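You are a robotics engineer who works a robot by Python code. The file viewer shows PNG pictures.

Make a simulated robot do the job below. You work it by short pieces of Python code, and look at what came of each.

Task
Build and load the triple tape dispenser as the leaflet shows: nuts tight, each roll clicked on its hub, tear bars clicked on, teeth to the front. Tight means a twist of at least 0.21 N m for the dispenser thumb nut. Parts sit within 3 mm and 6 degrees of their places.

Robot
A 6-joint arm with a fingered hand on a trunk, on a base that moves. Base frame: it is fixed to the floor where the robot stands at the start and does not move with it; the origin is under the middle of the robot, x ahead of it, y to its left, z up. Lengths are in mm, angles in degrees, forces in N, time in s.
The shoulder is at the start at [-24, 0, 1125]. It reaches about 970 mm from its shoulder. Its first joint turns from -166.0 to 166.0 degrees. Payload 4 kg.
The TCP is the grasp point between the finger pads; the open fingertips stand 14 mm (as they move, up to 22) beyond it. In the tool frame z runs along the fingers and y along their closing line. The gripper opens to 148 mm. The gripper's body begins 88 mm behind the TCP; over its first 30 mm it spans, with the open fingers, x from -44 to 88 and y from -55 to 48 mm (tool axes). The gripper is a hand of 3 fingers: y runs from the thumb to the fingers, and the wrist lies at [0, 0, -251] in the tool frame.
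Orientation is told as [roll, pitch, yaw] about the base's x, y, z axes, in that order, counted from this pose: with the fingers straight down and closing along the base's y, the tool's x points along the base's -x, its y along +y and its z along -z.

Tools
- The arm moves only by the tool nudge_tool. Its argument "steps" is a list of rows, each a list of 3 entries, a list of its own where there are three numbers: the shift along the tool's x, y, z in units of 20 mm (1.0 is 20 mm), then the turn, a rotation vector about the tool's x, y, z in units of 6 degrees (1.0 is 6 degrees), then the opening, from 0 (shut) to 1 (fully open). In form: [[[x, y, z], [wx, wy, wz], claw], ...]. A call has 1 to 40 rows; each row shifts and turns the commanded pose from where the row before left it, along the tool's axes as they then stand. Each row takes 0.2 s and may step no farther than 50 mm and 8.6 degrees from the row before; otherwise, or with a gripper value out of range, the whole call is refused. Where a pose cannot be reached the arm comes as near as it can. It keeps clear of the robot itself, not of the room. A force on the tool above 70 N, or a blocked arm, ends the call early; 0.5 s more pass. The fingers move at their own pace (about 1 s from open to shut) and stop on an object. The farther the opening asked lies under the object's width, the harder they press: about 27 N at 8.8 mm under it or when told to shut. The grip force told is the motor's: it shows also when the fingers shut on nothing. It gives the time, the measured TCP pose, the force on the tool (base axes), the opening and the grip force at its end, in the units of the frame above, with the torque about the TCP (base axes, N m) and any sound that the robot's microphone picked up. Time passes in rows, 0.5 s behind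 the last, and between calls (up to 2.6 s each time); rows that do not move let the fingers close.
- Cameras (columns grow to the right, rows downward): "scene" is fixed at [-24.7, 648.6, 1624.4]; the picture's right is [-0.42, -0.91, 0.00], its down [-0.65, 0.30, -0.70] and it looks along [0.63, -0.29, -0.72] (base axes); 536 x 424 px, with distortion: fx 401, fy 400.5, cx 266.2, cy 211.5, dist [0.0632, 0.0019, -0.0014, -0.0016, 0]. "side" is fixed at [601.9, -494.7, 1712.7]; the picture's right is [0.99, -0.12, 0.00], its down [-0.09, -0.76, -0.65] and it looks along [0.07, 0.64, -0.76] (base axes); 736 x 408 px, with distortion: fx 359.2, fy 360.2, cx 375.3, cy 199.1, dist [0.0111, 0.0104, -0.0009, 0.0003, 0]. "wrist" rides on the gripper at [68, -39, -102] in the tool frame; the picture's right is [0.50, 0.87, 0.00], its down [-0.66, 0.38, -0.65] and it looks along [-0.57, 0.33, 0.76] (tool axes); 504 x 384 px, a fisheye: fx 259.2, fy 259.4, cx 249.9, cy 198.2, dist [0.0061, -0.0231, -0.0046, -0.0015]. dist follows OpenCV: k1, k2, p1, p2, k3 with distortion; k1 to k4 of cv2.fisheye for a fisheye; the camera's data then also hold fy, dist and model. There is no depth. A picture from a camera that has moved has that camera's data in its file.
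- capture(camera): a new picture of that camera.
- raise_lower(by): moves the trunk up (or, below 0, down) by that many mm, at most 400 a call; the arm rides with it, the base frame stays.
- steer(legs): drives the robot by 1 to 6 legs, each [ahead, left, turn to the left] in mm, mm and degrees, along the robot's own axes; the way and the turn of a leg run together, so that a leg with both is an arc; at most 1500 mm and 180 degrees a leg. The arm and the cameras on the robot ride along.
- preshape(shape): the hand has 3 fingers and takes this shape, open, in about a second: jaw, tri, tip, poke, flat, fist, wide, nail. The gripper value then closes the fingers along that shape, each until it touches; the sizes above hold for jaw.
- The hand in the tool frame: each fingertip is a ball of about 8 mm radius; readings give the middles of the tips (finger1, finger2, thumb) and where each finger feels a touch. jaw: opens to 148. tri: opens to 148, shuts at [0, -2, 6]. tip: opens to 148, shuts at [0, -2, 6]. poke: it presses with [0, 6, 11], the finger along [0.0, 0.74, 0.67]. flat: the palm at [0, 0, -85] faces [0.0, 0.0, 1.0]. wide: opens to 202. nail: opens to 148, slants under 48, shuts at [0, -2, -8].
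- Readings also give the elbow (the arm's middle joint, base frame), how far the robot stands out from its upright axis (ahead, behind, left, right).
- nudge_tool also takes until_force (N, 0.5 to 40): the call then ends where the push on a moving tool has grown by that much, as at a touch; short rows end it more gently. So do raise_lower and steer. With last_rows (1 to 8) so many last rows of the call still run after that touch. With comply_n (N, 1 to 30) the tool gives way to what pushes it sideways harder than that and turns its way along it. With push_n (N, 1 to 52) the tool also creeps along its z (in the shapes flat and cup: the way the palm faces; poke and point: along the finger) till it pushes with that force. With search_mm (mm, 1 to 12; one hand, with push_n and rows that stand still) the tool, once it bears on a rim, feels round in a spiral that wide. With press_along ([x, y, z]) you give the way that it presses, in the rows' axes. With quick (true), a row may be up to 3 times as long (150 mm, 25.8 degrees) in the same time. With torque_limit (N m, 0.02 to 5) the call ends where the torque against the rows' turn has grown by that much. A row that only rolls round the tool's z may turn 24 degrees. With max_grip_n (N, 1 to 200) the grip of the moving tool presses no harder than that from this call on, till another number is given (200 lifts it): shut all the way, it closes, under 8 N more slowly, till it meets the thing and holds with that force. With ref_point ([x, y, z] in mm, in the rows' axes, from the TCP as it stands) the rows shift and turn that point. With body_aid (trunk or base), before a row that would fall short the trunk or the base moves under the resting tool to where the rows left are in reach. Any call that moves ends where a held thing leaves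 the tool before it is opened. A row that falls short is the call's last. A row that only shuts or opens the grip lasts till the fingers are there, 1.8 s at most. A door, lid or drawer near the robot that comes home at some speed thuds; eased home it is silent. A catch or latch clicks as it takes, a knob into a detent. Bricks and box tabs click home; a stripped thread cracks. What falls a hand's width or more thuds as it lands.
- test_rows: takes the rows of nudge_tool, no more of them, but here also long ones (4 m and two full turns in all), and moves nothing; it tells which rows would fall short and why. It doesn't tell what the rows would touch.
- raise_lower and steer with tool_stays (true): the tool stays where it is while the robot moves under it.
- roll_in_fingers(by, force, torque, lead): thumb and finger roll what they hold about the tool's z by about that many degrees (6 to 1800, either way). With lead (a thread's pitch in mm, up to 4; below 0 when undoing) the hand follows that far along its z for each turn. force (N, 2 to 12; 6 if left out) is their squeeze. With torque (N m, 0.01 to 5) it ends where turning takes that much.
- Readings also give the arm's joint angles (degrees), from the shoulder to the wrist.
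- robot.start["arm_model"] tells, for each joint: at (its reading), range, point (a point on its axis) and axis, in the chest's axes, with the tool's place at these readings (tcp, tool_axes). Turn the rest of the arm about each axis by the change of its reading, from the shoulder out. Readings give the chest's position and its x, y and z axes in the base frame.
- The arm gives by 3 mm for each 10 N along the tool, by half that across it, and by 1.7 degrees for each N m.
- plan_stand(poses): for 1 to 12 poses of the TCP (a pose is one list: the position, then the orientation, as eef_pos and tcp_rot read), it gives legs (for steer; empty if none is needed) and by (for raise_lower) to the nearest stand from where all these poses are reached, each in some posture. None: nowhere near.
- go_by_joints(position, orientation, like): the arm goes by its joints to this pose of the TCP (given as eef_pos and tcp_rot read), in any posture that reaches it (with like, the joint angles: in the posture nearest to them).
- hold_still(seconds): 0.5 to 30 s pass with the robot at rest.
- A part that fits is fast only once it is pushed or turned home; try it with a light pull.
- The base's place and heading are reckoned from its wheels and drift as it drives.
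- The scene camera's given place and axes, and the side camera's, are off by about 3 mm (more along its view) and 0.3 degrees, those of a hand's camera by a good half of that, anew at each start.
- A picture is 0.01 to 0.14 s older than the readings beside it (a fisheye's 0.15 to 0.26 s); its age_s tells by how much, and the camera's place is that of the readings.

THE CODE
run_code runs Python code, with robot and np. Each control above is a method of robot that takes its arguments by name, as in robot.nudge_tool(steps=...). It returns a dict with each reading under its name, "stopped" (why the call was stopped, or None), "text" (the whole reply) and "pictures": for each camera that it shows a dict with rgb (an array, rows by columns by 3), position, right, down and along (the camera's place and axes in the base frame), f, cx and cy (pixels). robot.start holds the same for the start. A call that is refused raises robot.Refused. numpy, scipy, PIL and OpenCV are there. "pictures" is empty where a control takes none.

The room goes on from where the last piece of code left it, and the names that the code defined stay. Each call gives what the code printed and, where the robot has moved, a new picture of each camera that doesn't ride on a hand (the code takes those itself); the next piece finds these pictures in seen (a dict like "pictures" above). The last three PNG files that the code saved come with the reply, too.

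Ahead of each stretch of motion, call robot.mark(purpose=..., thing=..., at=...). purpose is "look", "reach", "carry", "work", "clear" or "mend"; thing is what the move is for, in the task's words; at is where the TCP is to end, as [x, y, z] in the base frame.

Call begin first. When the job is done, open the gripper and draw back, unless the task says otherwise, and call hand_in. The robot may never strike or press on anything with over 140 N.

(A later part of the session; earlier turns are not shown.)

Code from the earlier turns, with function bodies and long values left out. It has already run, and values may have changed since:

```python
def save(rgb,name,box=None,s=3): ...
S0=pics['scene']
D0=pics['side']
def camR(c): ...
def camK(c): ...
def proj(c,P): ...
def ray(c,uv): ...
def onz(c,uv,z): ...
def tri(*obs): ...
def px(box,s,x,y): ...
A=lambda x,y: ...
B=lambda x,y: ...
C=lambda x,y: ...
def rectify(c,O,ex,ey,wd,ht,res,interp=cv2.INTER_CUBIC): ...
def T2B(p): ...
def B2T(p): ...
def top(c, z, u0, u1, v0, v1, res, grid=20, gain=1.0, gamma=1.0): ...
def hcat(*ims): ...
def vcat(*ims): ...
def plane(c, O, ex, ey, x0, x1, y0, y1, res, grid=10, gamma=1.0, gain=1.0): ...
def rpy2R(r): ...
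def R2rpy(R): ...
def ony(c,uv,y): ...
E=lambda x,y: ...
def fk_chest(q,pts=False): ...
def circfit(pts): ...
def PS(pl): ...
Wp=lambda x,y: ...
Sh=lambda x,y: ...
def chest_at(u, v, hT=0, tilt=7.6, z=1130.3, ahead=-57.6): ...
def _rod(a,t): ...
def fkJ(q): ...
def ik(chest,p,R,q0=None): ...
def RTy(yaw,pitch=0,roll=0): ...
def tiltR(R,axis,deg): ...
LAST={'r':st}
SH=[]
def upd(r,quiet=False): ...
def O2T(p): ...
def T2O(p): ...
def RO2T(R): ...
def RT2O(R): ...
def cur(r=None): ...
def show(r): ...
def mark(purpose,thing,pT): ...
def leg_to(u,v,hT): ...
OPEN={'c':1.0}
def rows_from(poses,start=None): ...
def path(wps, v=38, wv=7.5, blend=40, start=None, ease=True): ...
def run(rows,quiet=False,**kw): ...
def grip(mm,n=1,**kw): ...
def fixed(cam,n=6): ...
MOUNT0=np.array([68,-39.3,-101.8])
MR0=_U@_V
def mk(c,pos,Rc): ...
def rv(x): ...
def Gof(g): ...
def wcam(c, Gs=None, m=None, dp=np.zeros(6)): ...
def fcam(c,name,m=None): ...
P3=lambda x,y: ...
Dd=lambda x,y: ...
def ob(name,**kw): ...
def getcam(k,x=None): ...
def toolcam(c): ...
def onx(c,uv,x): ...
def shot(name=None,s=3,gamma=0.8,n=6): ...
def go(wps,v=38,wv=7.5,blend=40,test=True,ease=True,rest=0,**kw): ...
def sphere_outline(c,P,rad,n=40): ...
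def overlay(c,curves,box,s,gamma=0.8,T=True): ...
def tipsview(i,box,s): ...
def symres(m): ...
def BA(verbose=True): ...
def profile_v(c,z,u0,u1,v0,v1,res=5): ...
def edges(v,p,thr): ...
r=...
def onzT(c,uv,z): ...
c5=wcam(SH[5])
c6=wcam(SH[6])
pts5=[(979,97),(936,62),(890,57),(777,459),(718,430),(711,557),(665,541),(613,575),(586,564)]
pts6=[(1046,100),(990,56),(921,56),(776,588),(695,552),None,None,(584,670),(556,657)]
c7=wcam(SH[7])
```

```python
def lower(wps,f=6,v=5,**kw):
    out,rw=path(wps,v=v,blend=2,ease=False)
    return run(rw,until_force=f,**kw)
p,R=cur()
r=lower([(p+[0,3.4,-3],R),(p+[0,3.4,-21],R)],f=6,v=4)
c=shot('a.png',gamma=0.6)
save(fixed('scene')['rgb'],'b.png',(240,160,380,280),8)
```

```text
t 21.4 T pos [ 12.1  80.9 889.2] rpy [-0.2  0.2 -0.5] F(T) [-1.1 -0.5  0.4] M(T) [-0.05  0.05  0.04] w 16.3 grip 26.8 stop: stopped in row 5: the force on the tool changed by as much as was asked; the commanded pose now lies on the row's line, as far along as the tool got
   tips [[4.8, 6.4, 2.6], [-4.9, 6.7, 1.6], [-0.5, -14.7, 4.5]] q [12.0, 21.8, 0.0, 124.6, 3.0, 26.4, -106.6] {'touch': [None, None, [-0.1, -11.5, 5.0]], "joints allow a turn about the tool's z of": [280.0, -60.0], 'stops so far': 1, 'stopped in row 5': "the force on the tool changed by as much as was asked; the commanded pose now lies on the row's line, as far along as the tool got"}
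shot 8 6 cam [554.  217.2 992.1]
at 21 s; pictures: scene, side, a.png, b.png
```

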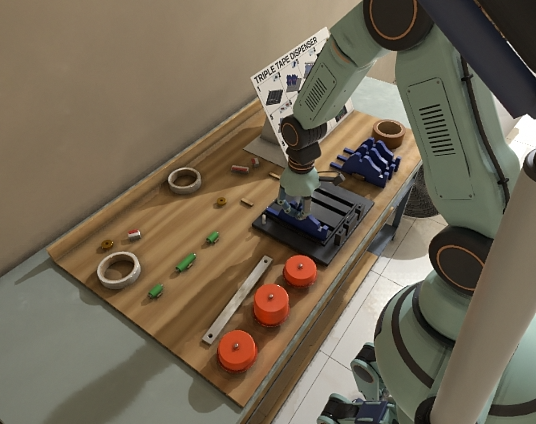

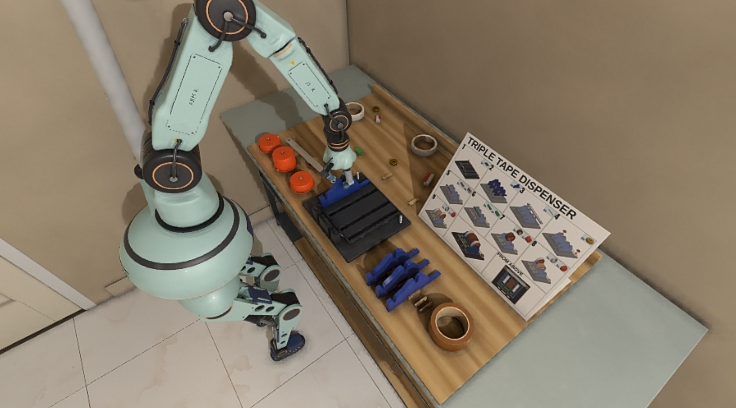

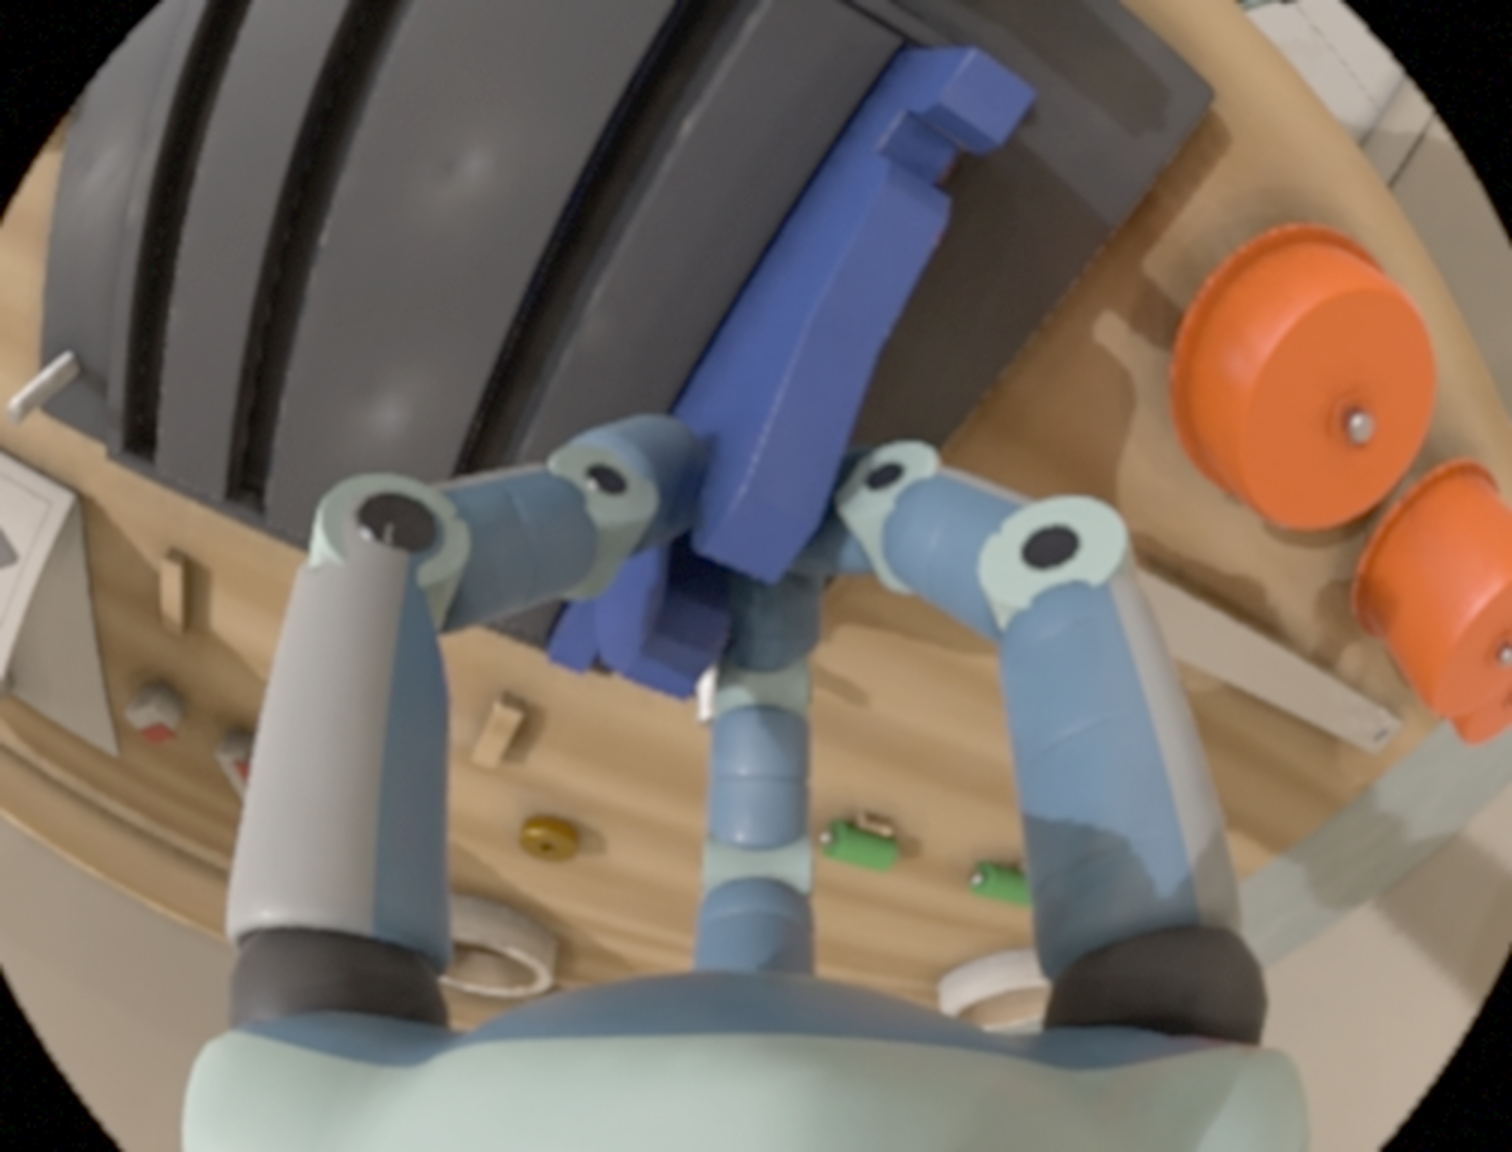

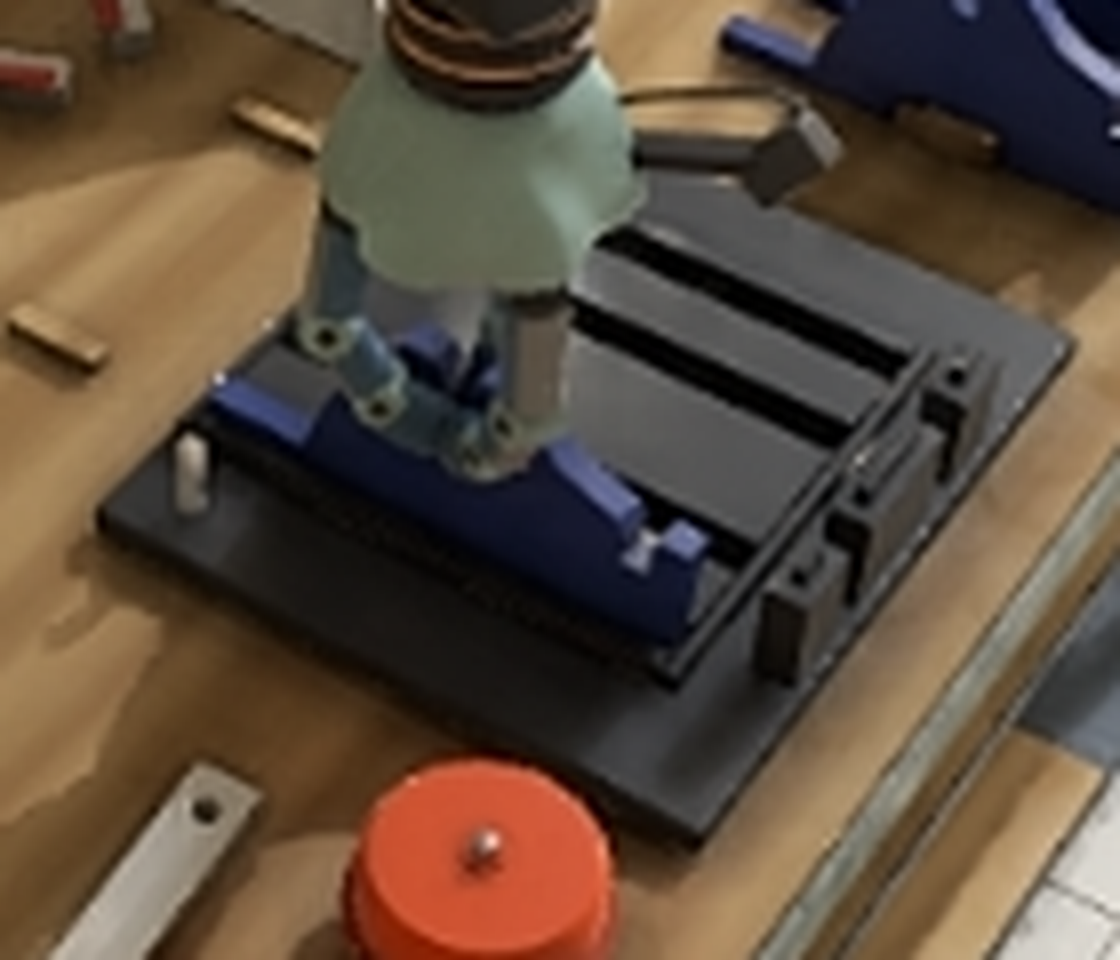

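```python
p,R=cur()
r=lower([(p+[0.3,0,-9],R)],f=8,v=2)
c=shot()
top(wcam(c),828,-90,125,0,110,6,10,gamma=0.5).save('a.png')
```

```text
t 22.6 T pos [ 14.1  82.2 888.3] rpy [-0.1  0.3 -0.5] F(T) [-0.8 -0.4 -0.8] M(T) [-0.05  0.06 -0.01] w 16.3 grip 26.5 stop: stopped in row 4: the force on the tool changed by as much as was asked; the commanded pose now lies on the row's line, as far along as the tool got
   tips [[4.8, 6.4, 2.6], [-4.9, 6.7, 1.6], [-0.5, -14.7, 4.5]] q [12.0, 22.1, 0.0, 124.3, 3.1, 26.4, -106.6] {'touch': [None, None, [0.0, -11.2, 5.3]], "joints allow a turn about the tool's z of": [280.0, -60.0], 'stops so far': 1, 'stopped in row 4': "the force on the tool changed by as much as was asked; the commanded pose now lies on the row's line, as far along as the tool got"}
shot 9 6 cam [554.5 216.2 990.9]
at 23 s; pictures: scene, side, a.png
```

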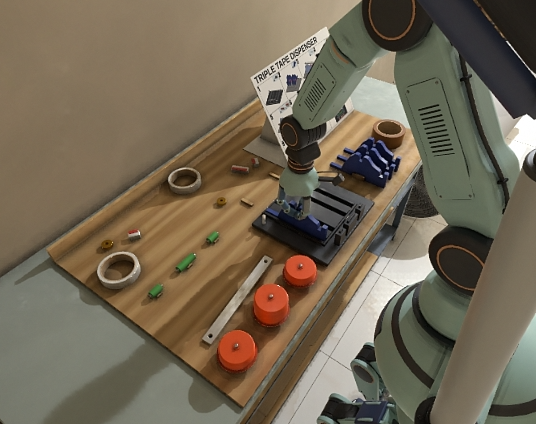

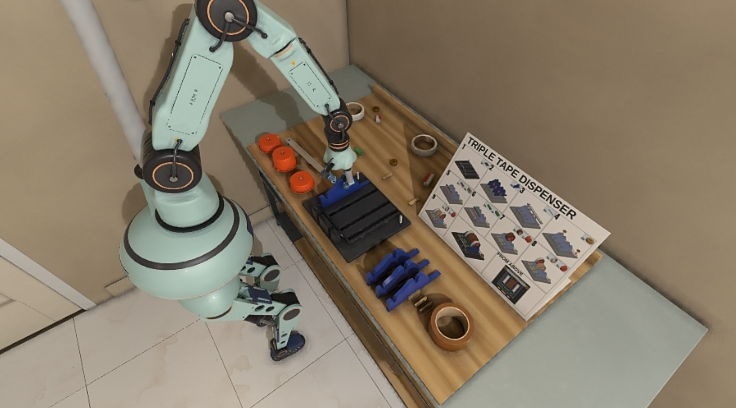

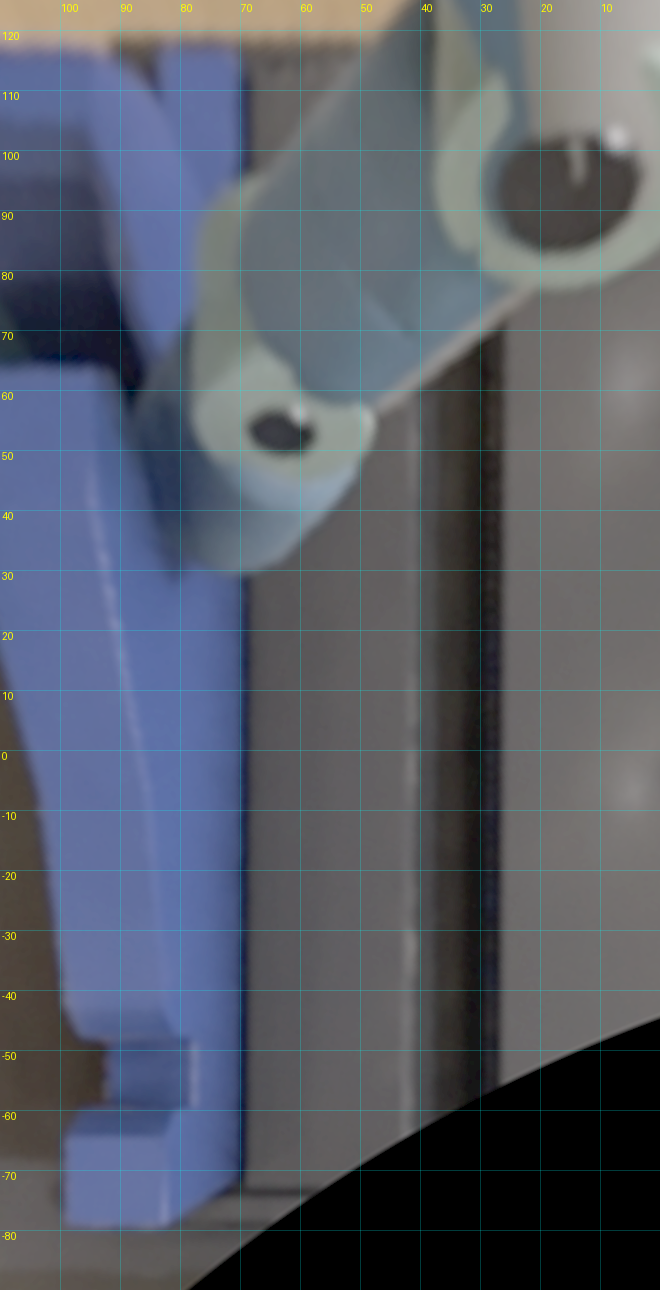

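```python
def fkT(r):
    P,Rq=fk_chest(r['joint angles']);Cx=np.array(r['chest axes']).T;return Cx@P+r['chest position']
for s_ in SH:
    r_=s_['r'];Rq=camR(s_).T@MR0.T;print(np.array(r_['eef_pos'])-fkT(r_), s_['position']-Rq@MOUNT0-fkT(r_), r_['chest position'])
p,R=cur()
r=lower([(p+[-1.6,-0.7,0],R),(p+[-1.6,-0.7,-9],R)],f=8,v=2)
c=shot()
top(wcam(c),828,-90,125,0,110,6,10,gamma=0.5).save('a.png')
```

```text
[ 0.13 -0.11 -0.68] [ 2.23 -1.22  1.18] [179.2, 161.8, 1129.6]
[ 0.01 -0.7   0.1 ] [ 0.03 -0.21 -0.78] [179.2, 161.8, 1129.6]
[0.19 0.44 0.63] [-0.19 -0.87  0.38] [179.3, 161.8, 1129.6]
[0.19 0.44 0.63] [-0.19 -0.87  0.38] [179.3, 161.8, 1129.6]
[0.86 0.87 0.86] [ 0.53 -0.58  0.51] [179.2, 161.8, 1129.6]
[ 1.07  0.14 -0.58] [ 1.26 -1.52  0.51] [179.2, 161.9, 1129.6]
[ 0.76 -0.17 -0.08] [ 0.51 -0.65  0.57] [179.3, 161.8, 1129.6]
[ 0.83 -1.25 -0.62] [ 0.33 -1.08 -0.26] [179.3, 161.8, 1129.6]
[ 1.05 -1.07 -0.47] [1.21 0.11 0.11] [179.1, 161.7, 1129.6]
[ 0.6   0.43 -0.19] [ 0.21 -1.54  0.08] [179.2, 161.7, 1129.6]
t 24.3 T pos [ 11.7  81.3 887.2] rpy [-0.2  0.2 -0.5] F(T) [ 2.9 -0.5  1.3] M(T) [-0.03  0.02  0.06] w 16.4 grip 26.7 stop: stopped in row 6: the force on the tool changed by as much as was asked; the commanded pose now lies on the row's line, as far along as the tool got
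   tips [[4.8, 6.4, 2.6], [-5.1, 6.9, 2.2], [-0.5, -14.7, 4.5]] q [12.1, 22.1, 0.0, 124.7, 3.2, 25.9, -106.8] {'touch': [None, None, [-0.4, -11.0, 4.6]], "joints allow a turn about the tool's z of": [280.0, -60.0], 'stops so far': 1, 'stopped in row 6': "the force on the tool changed by as much as was asked; the commanded pose now lies on the row's line, as far along as the tool got"}
shot 10 6 cam [555.9 215.7 989.4]
at 24 s; pictures: scene, side, a.png
```

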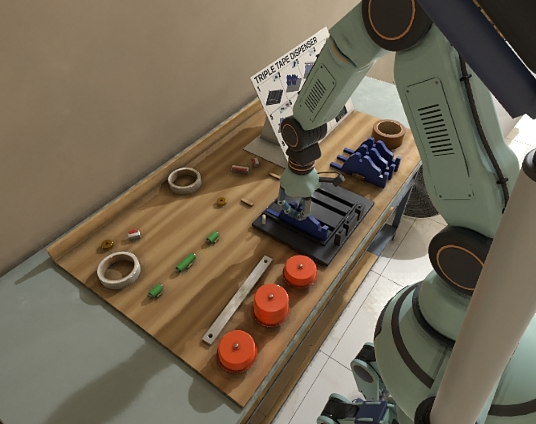

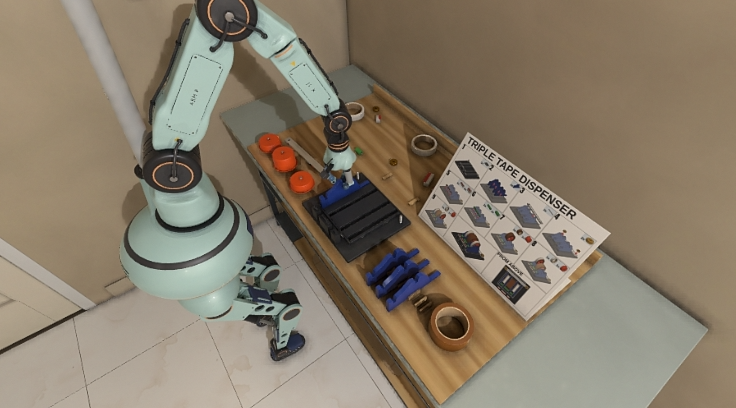

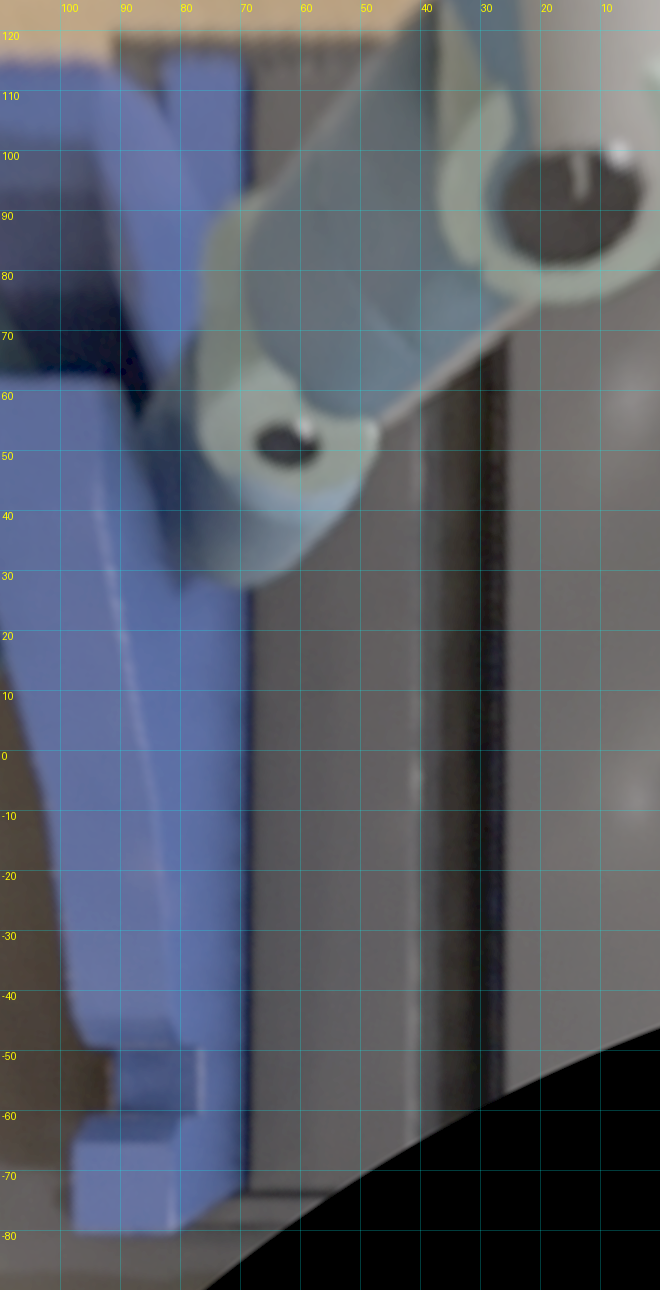

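```python
def best(r=None):
    r=r or LAST['r'];return O2T(0.4*np.array(r['eef_pos'])+0.6*(fkT(r)+[0.55,-0.45,0]))
def cur(r=None):
    r=r or LAST['r'];return best(r),RO2T(rpy2R(r['tcp_rot']))
def rel(d,n=1,g=None,rot=None):
    R=cur()[1];g=OPEN['c'] if g is None else g/148.
    w=[0,0,0] if rot is None else [float(x) for x in R.T@np.array(rot,float)/6/n]
    return [[[float(x) for x in R.T@np.array(d,float)/20/n],w,g]]*n
def still(n,g=None): return [[[0,0,0],[0,0,0],OPEN['c'] if g is None else g/148.]]*n
print([best(s_['r']).round(1) for s_ in SH[6:]])
r=run(rel([0.7,0,0])+still(5),push_n=14)
c=shot()
top(wcam(c),828,-90,125,0,110,6,10,gamma=0.5).save('a.png')
save(fixed('scene')['rgb'],'b.png',(240,160,380,280),8)
```

```text
[array([ -23.7, -349.7,  874. ]), array([ 13.2,  77.5, 900.3]), array([ 12. ,  81.4, 889.5]), array([ 13.8,  81.7, 888.4]), array([ 12. ,  81.3, 887.1])]
t 25.6 T pos [ 12.   81.9 886.1] rpy [-0.2  0.1 -0.5] F(T) [ 2.  0. 11.] M(T) [-0.07 -0.02  0.02] w 16.6 grip 26.9 stop: None
   tips [[4.5, 6.4, 0.9], [-5.1, 6.9, 2.2], [-0.5, -14.7, 4.5]] q [12.0, 22.3, 0.0, 124.7, 3.1, 25.7, -106.7] {'mean force': [1.47, 1.97, 11.57], 'touch': [None, None, [0.6, -11.5, 4.6]], "joints allow a turn about the tool's z of": [280.0, -60.0], 'stops so far': 1}
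shot 11 6 cam [553.2 217.3 988.8]
at 26 s; pictures: scene, side, a.png, b.png
```

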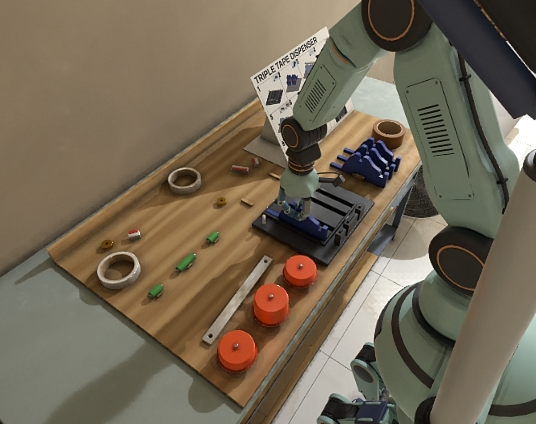

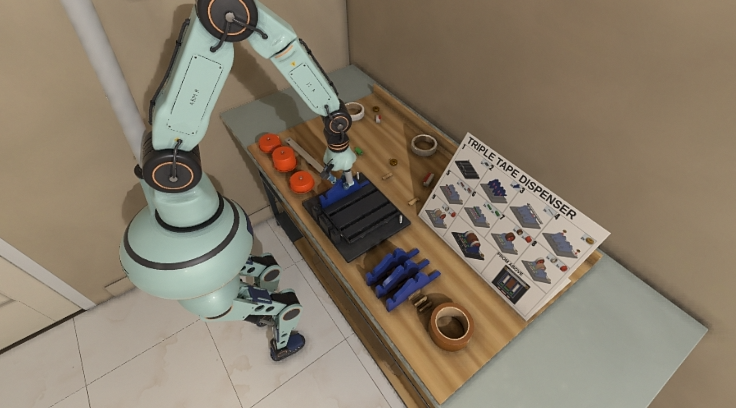

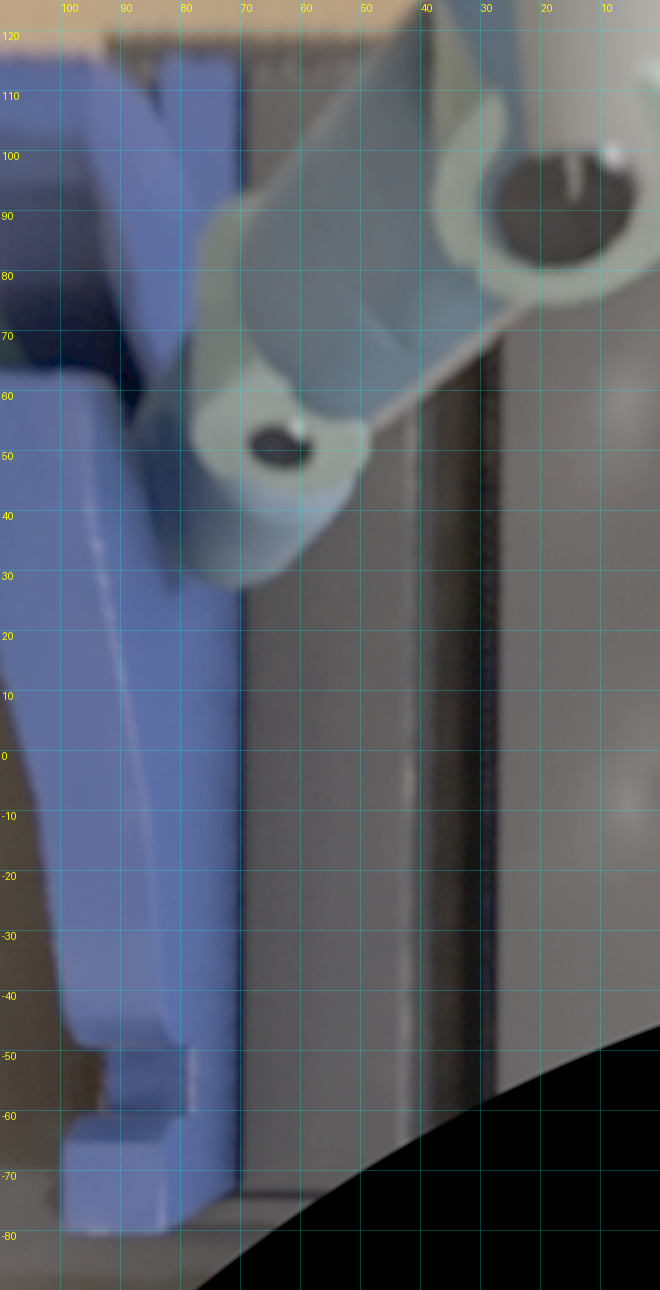

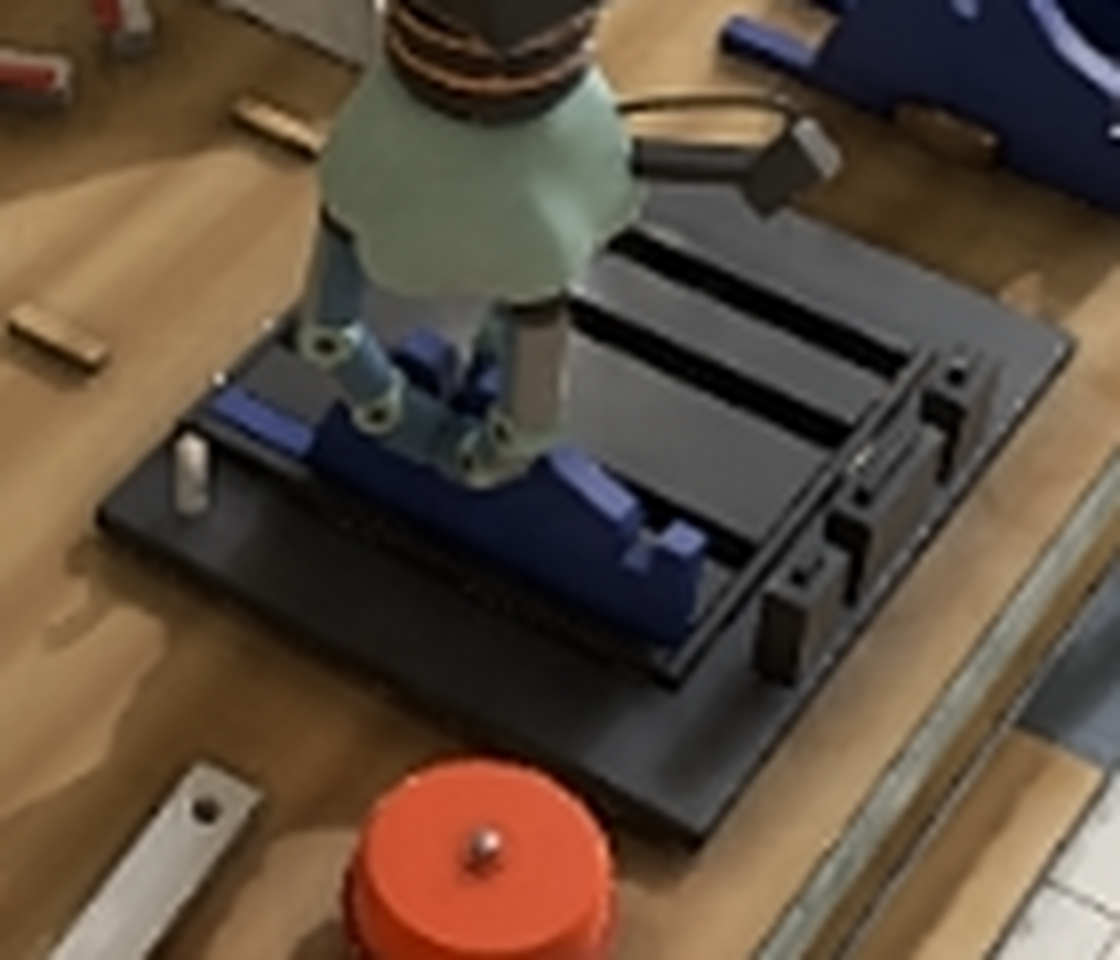

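```python
mark('clear','side plate 1',[12,81,930])
p,R=cur()
run(rel([0,0,2],1,g=42),quiet=True)
mark('reach','side plate 2',[-23.5,-304.5,874])
r=go([(p+[0,0,55],RTy(-0.3)),([-23.5,-304.5,940],None),([-23.5,-304.5,912],None)],blend=25,rest=1)
c=shot()
top(wcam(c),890,-120,60,-360,-240,6,10,gamma=0.7).save('a.png')
Sx=fixed('scene');Dx=fixed('side')
save(Sx['rgb'],'b.png',(240,160,380,280),8);save(Dx['rgb'],'c.png',(295,150,425,270),8)
```

```text
t 29.7 T pos [ -22.8 -304.5  913.7] rpy [ 0.1  0.  -0. ] F(T) [ 0.9 -0.6 -0.3] M(T) [ 0.01 -0.02 -0.05] w 40.9 grip 0.0 stop: None
   tips [[24.9, 14.2, 6.2], [-25.5, 13.2, 6.5], [-0.1, -28.3, 6.6]] q [52.2, 43.7, 0.0, 79.3, 7.7, 52.6, -149.0] {"joints allow a turn about the tool's z of": [320.0, -20.0], 'stops so far': 1}
shot 12 6 cam [ 718.2 -135.  1014.6]
at 30 s; pictures: scene, side, a.png, b.png, c.png
```

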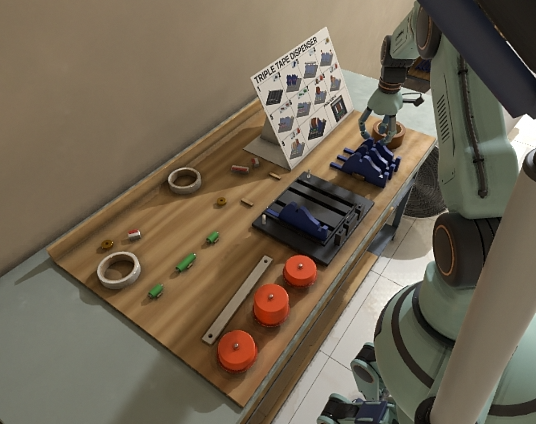

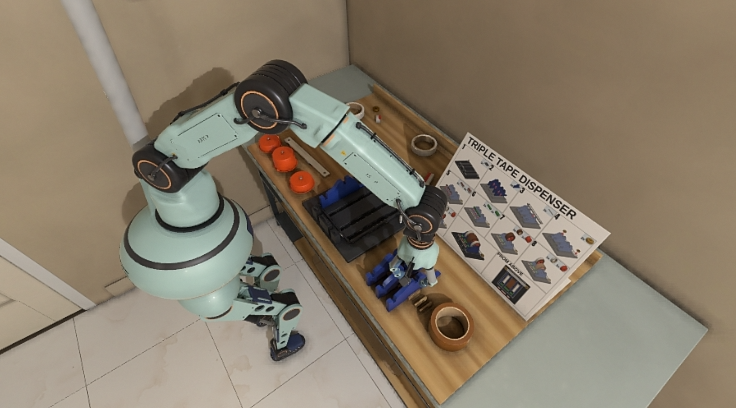

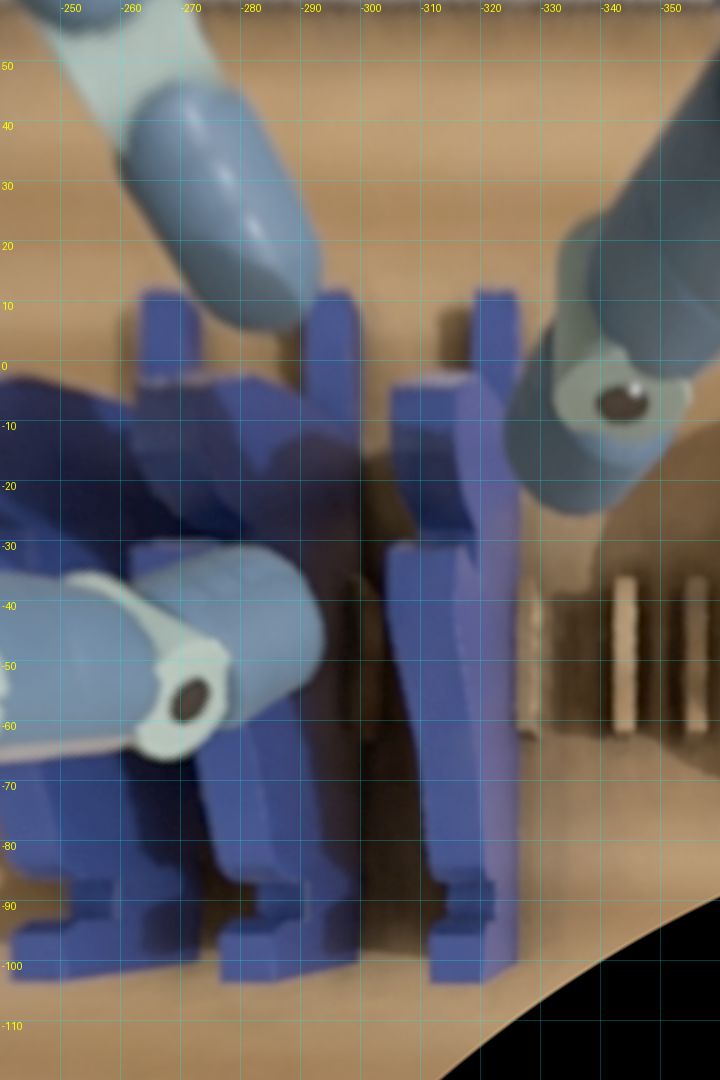

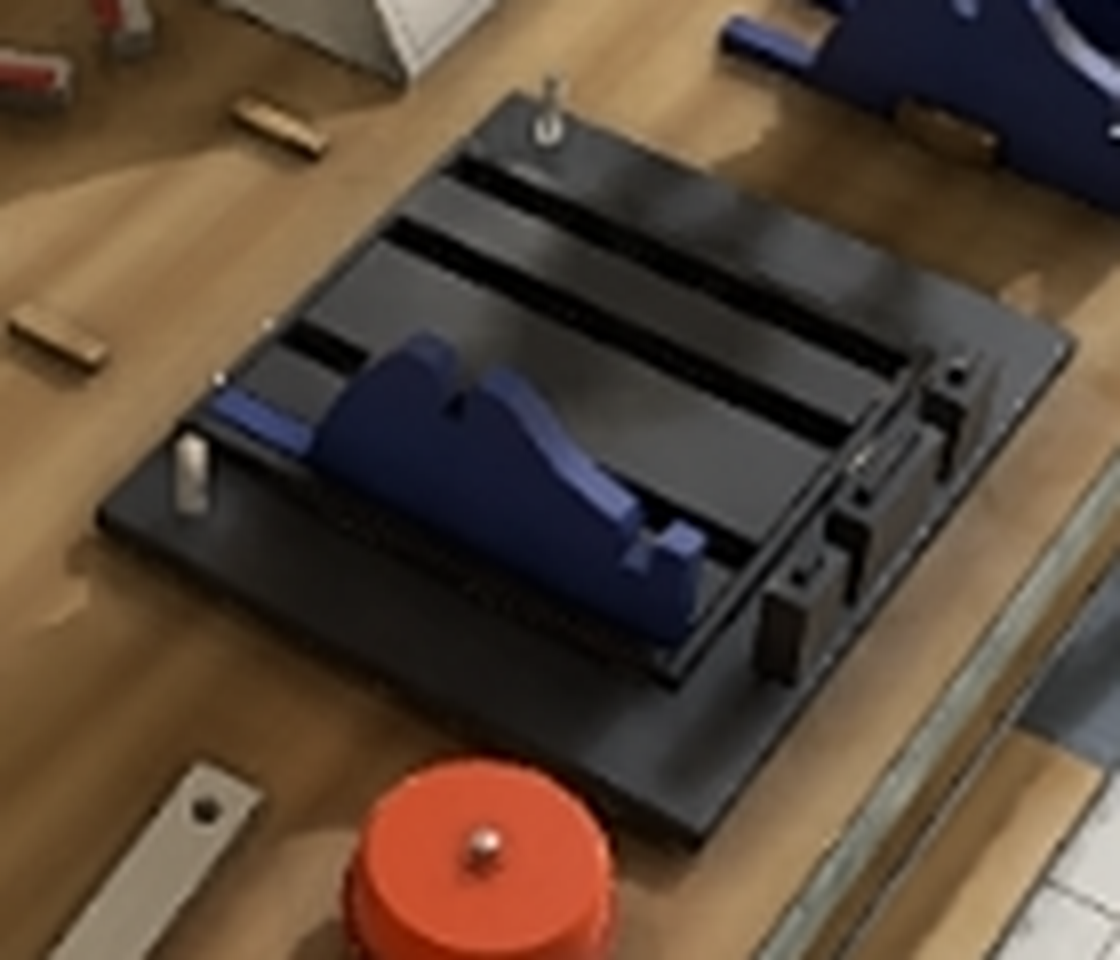

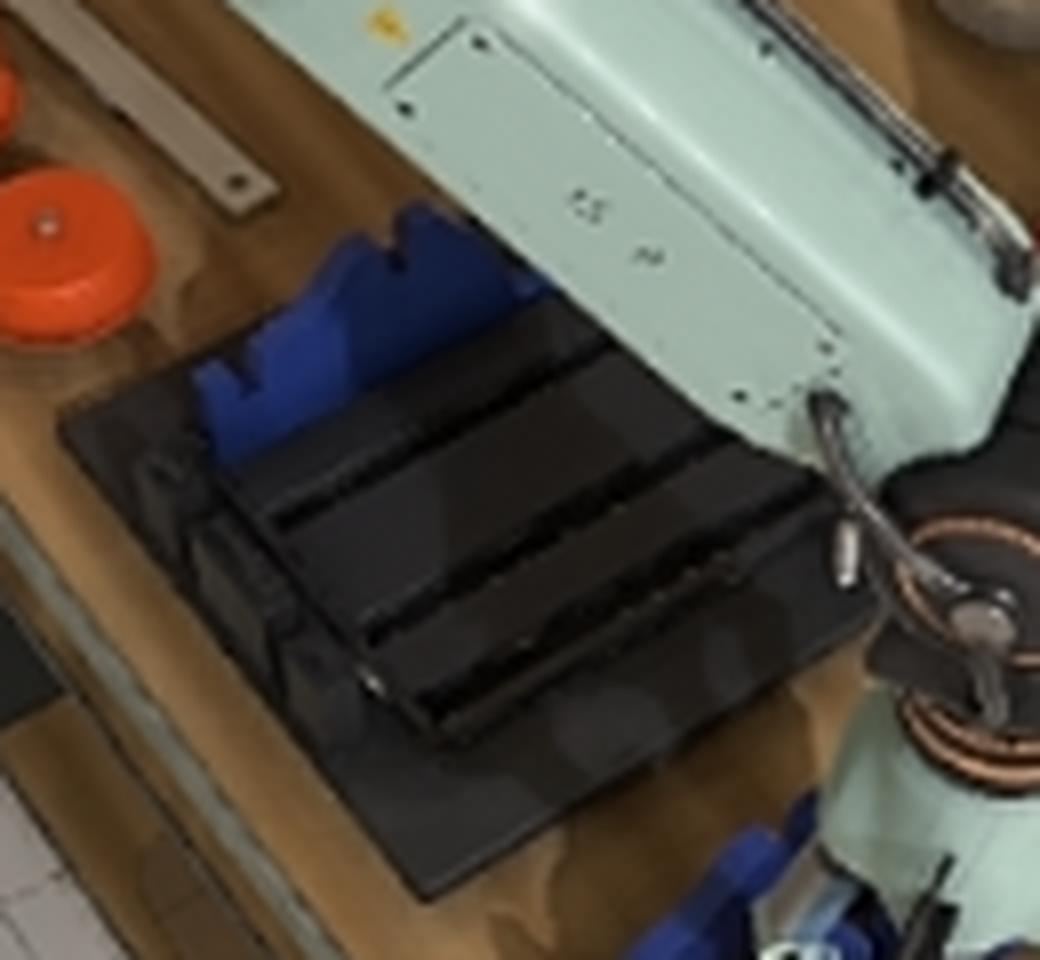

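```python
Sc=fcam(Sx,'scene');Dc=fcam(Dx,'side')
for a,b in [((683,539),(211,373)),((428,347),(420,214)),((505,378),(357,245))]:
    P,e=tri((Sc,px((240,160),8,*a)),(Dc,px((295,150),8,*b)));print(B2T(P),e)
for a,b in [(B(940,441),C(493,922)),(B(768,320),C(640,800)),(B(820,342),C(598,824))]: print(B2T(tri((Sc,a),(Dc,b))[0]))
print(edges(*profile_v(fcam(S0,'scene'),831,-60,90,-100,100),0.5),edges(*profile_v(fcam(D0,'side'),831,-60,90,-100,100),0.25))
r=go([([-23.5,-304.5,874],RTy(-0.3),None)],v=25)
r=grip(6)
pg=cur()[0]
mark('carry','side plate 2',[12.5,39,886])
r=go([(pg+[0,0,112],RTy(-0.4)),([12.5,-170,975],None),([12.5,30,945],None),([12.8,39.3,901],None)],v=34,blend=28,rest=2)
c=shot('a.png',gamma=0.6)
top(wcam(c),830,-90,125,-90,90,6,10,gamma=0.5).save('b.png')
```

```text
[-67.87  76.61 873.95] [array([-0., -0.]), array([-0.,  0.])]
[ 29.23  75.45 902.11] [array([-0.1, -0.1]), array([-0.1,  0.1])]
[  0.44  74.88 903.89] [array([0., 0.]), array([ 0., -0.])]
[-102.35 -219.07  860.3 ]
[  -5.61 -220.13  889.62]
[ -33.49 -218.72  889.94]
[(98.7, '-'), (91.7, '+'), (85.1, '-'), (69.5, '+'), (42.9, '-'), (27.7, '+'), (-17.3, '+'), (-23.1, '-'), (-38.3, '+'), (-65.1, '-'), (-80.3, '+'), (-86.5, '-')] [(93.3, '-'), (86.5, '+'), (74.1, '-'), (65.9, '+'), (41.1, '+'), (34.5, '-'), (24.1, '+'), (-30.3, '-'), (-41.7, '+'), (-72.3, '-'), (-83.5, '+'), (-89.1, '+'), (-93.5, '-')]
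t 31.0 T pos [ -23.3 -303.9  872.9] rpy [ 0.  -0.1 -0.5] F(T) [-0.8 -0.7 -0.3] M(T) [-0.03 -0.03 -0.01] w 40.9 grip 0.1 stop: None
   tips [[24.9, 14.2, 6.2], [-25.5, 13.2, 6.5], [-0.1, -28.3, 6.6]] q [51.8, 47.2, 0.0, 80.0, 8.1, 48.3, -148.8] {"joints allow a turn about the tool's z of": [320.0, -20.0], 'stops so far': 1}
t 32.1 T pos [ -23.4 -303.8  872.1] rpy [ 0.   0.  -0.5] F(T) [ 1.2  0.2 -0.5] M(T) [-0.04 -0.    0.04] w 17.5 grip 27.6 stop: None
   tips [[6.0, 8.0, 1.9], [-6.9, 7.1, 1.4], [0.4, -14.6, 5.1]] q [51.8, 47.3, 0.0, 80.0, 8.1, 48.3, -148.8] {'mean force': [-0.13, 0.13, -0.05], 'touch': [[4.1, 3.7, 3.7], [-3.8, 4.2, 4.3], [-0.4, -9.9, 5.0]], "joints allow a turn about the tool's z of": [320.0, -20.0], 'stops so far': 1}
t 35.9 T pos [ 11.4  37.5 901. ] rpy [ 0.   0.  -0.5] F(T) [-0.4 -0.2 -2.1] M(T) [-0.03  0.01  0.02] w 15.8 grip 27.5 stop: None
   tips [[6.4, 4.6, 2.5], [-5.7, 4.7, 2.9], [-0.3, -15.7, 4.9]] q [18.3, 21.5, 0.0, 122.3, 5.0, 29.0, -114.4] {'mean force': [0.23, 0.09, -1.64], 'touch': [[4.5, 2.3, 5.8], [-3.4, 2.1, 4.0], [-0.3, -11.6, 4.7]], "joints allow a turn about the tool's z of": [280.0, -60.0], 'stops so far': 1}
shot 13 6 cam [ 574.9  177.7 1002.7]
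at 36 s; pictures: scene, side, a.png, b.png
```

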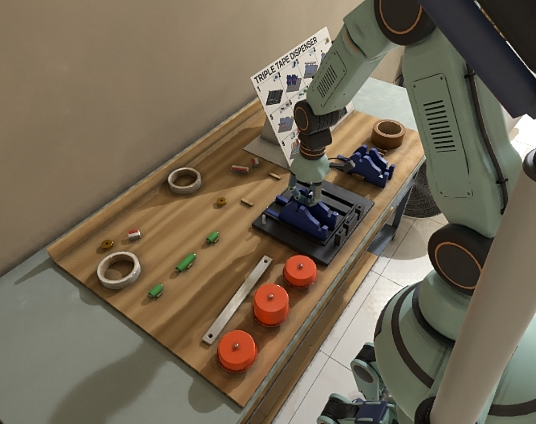

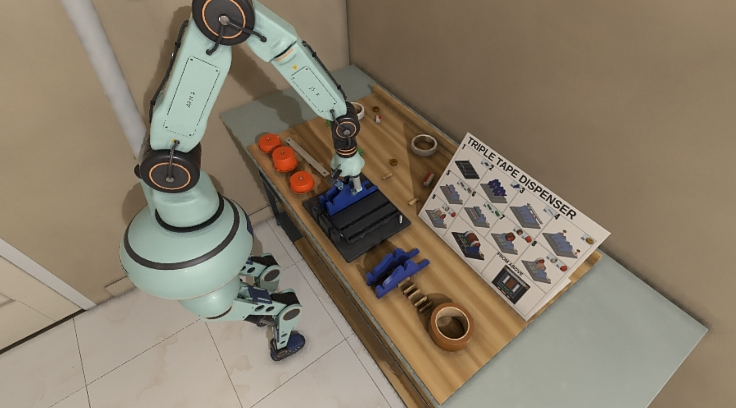

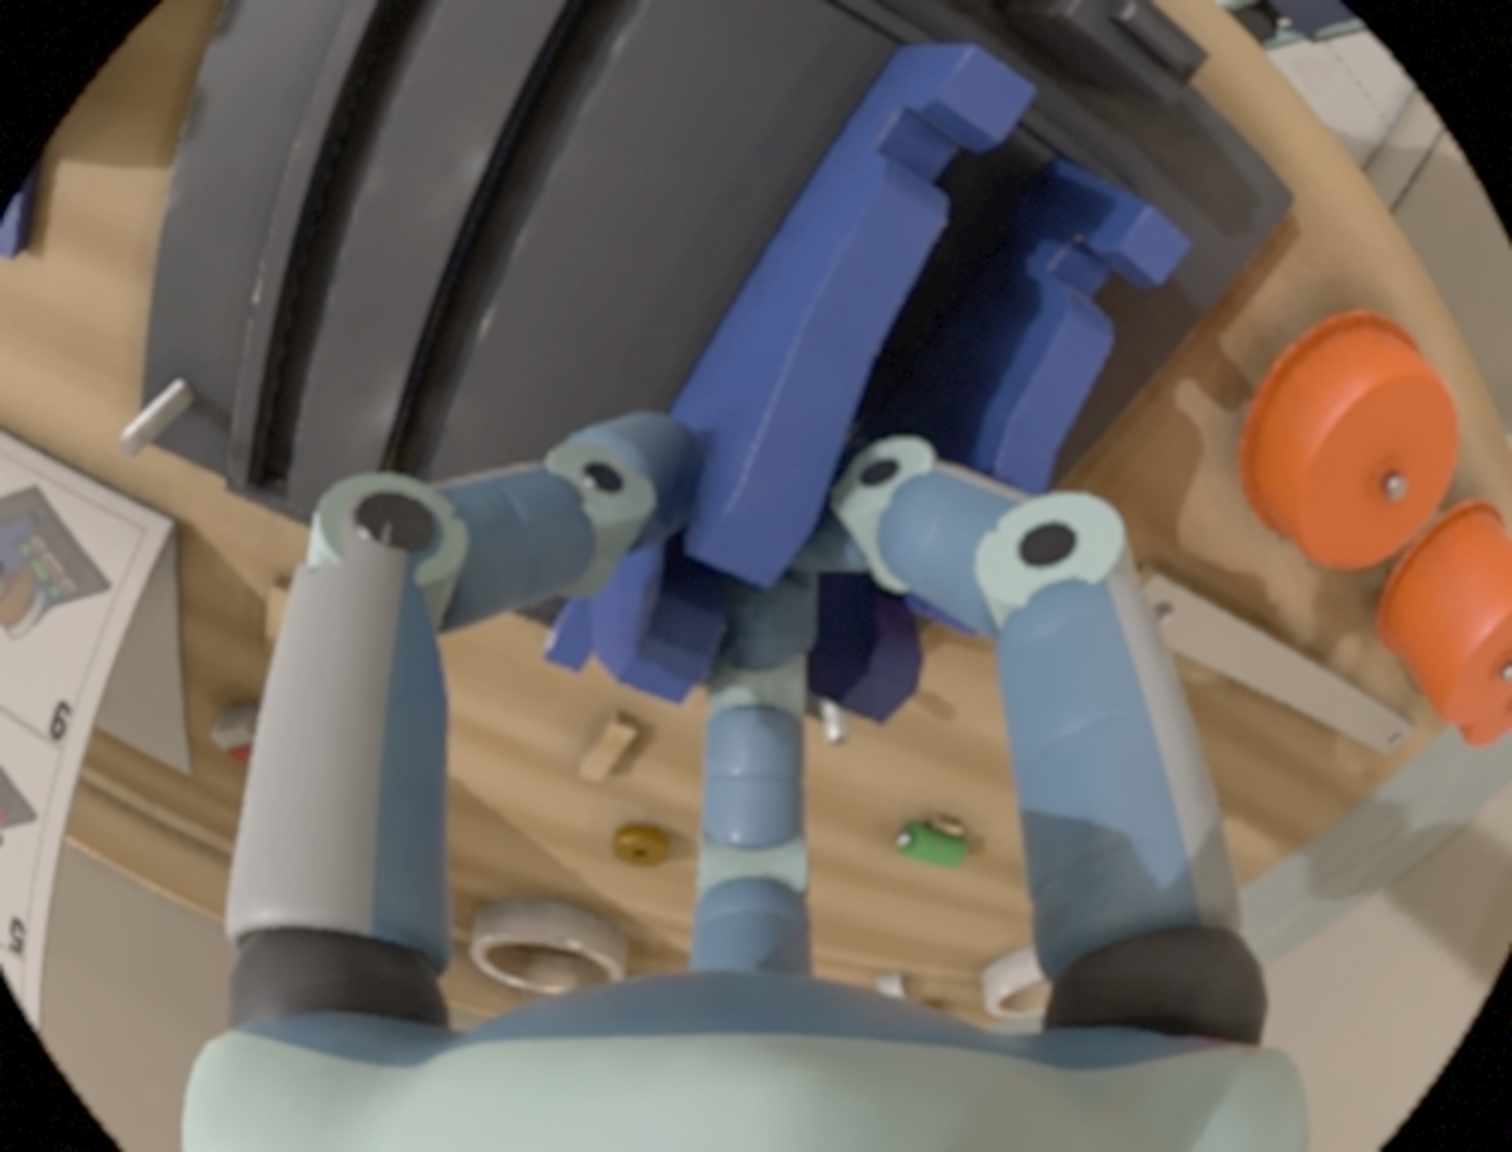

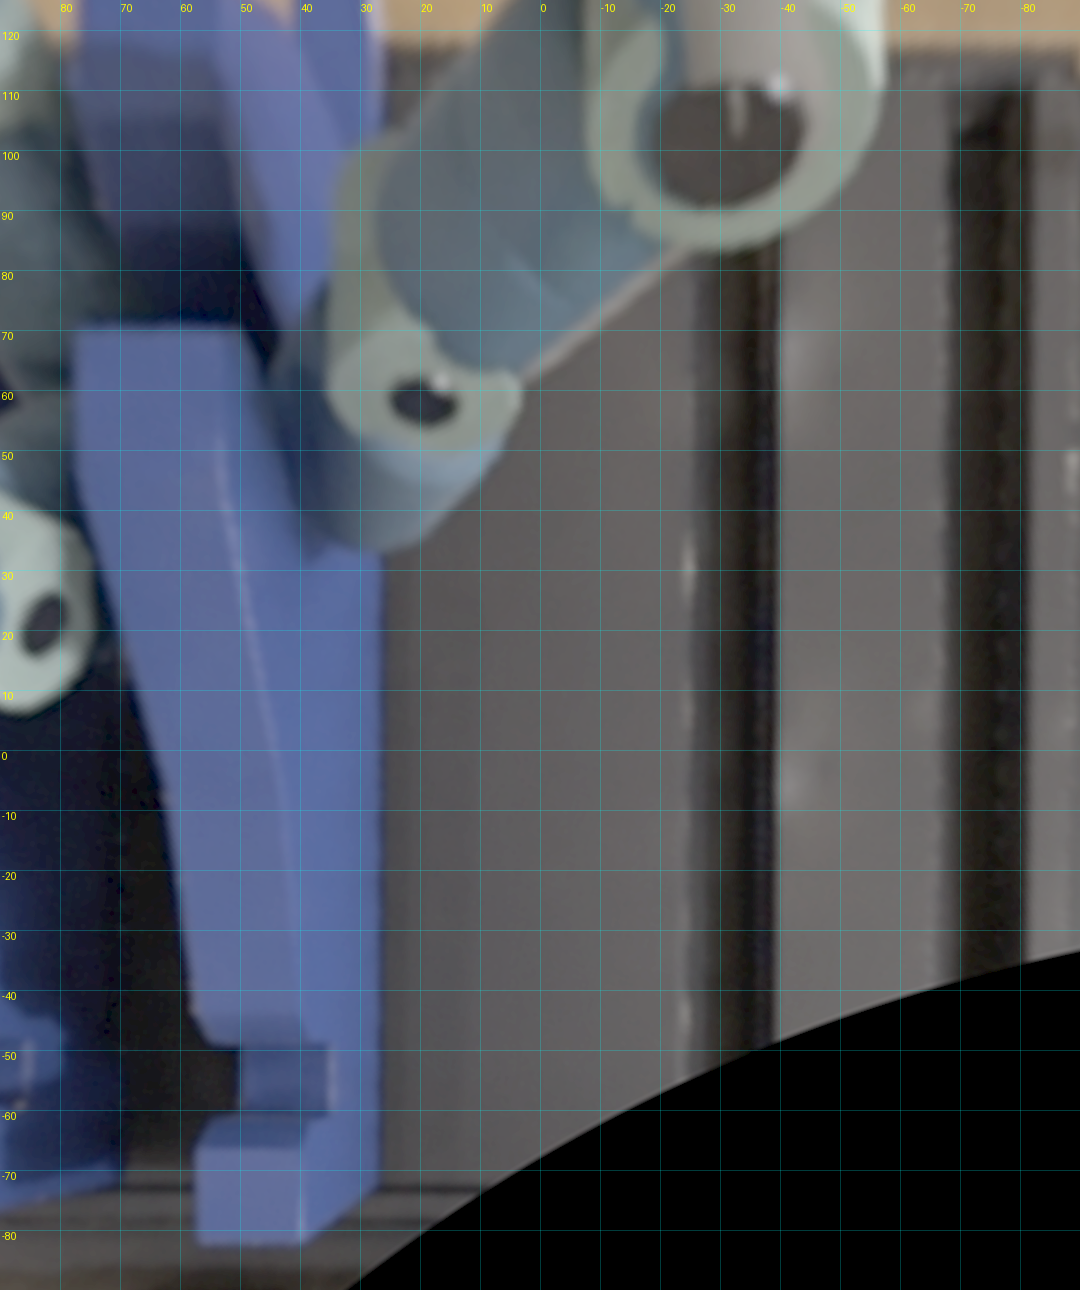

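```python
r=run(rel([-0.1,2.2,-3])+rel([0,0,-3])+still(7),push_n=13)
c=shot()
top(wcam(c),830,-90,125,-50,90,5,10,gamma=0.5).save('a.png')
save(fixed('scene')['rgb'],'b.png',(240,160,380,280),8)
```

```text
t 38.1 T pos [ 13.1  39.6 885.5] rpy [ 0.  -0.2 -0.5] F(T) [ 0.7  1.4 13.4] M(T) [0.02 0.04 0.  ] w 17.2 grip 26.7 stop: None
   tips [[6.4, 5.7, 2.1], [-6.1, 6.0, 3.2], [-0.3, -15.7, 4.9]] q [17.9, 23.7, 0.0, 122.4, 5.3, 26.5, -114.4] {'mean force': [1.92, 1.4, 9.91], 'touch': [[3.7, 1.2, 4.8], [-4.9, 1.9, 5.5], [0.0, -12.5, 4.6]], "joints allow a turn about the tool's z of": [280.0, -60.0], 'stops so far': 1}
shot 14 6 cam [574.8 179.6 985.3]
at 38 s; pictures: scene, side, a.png, b.png
```

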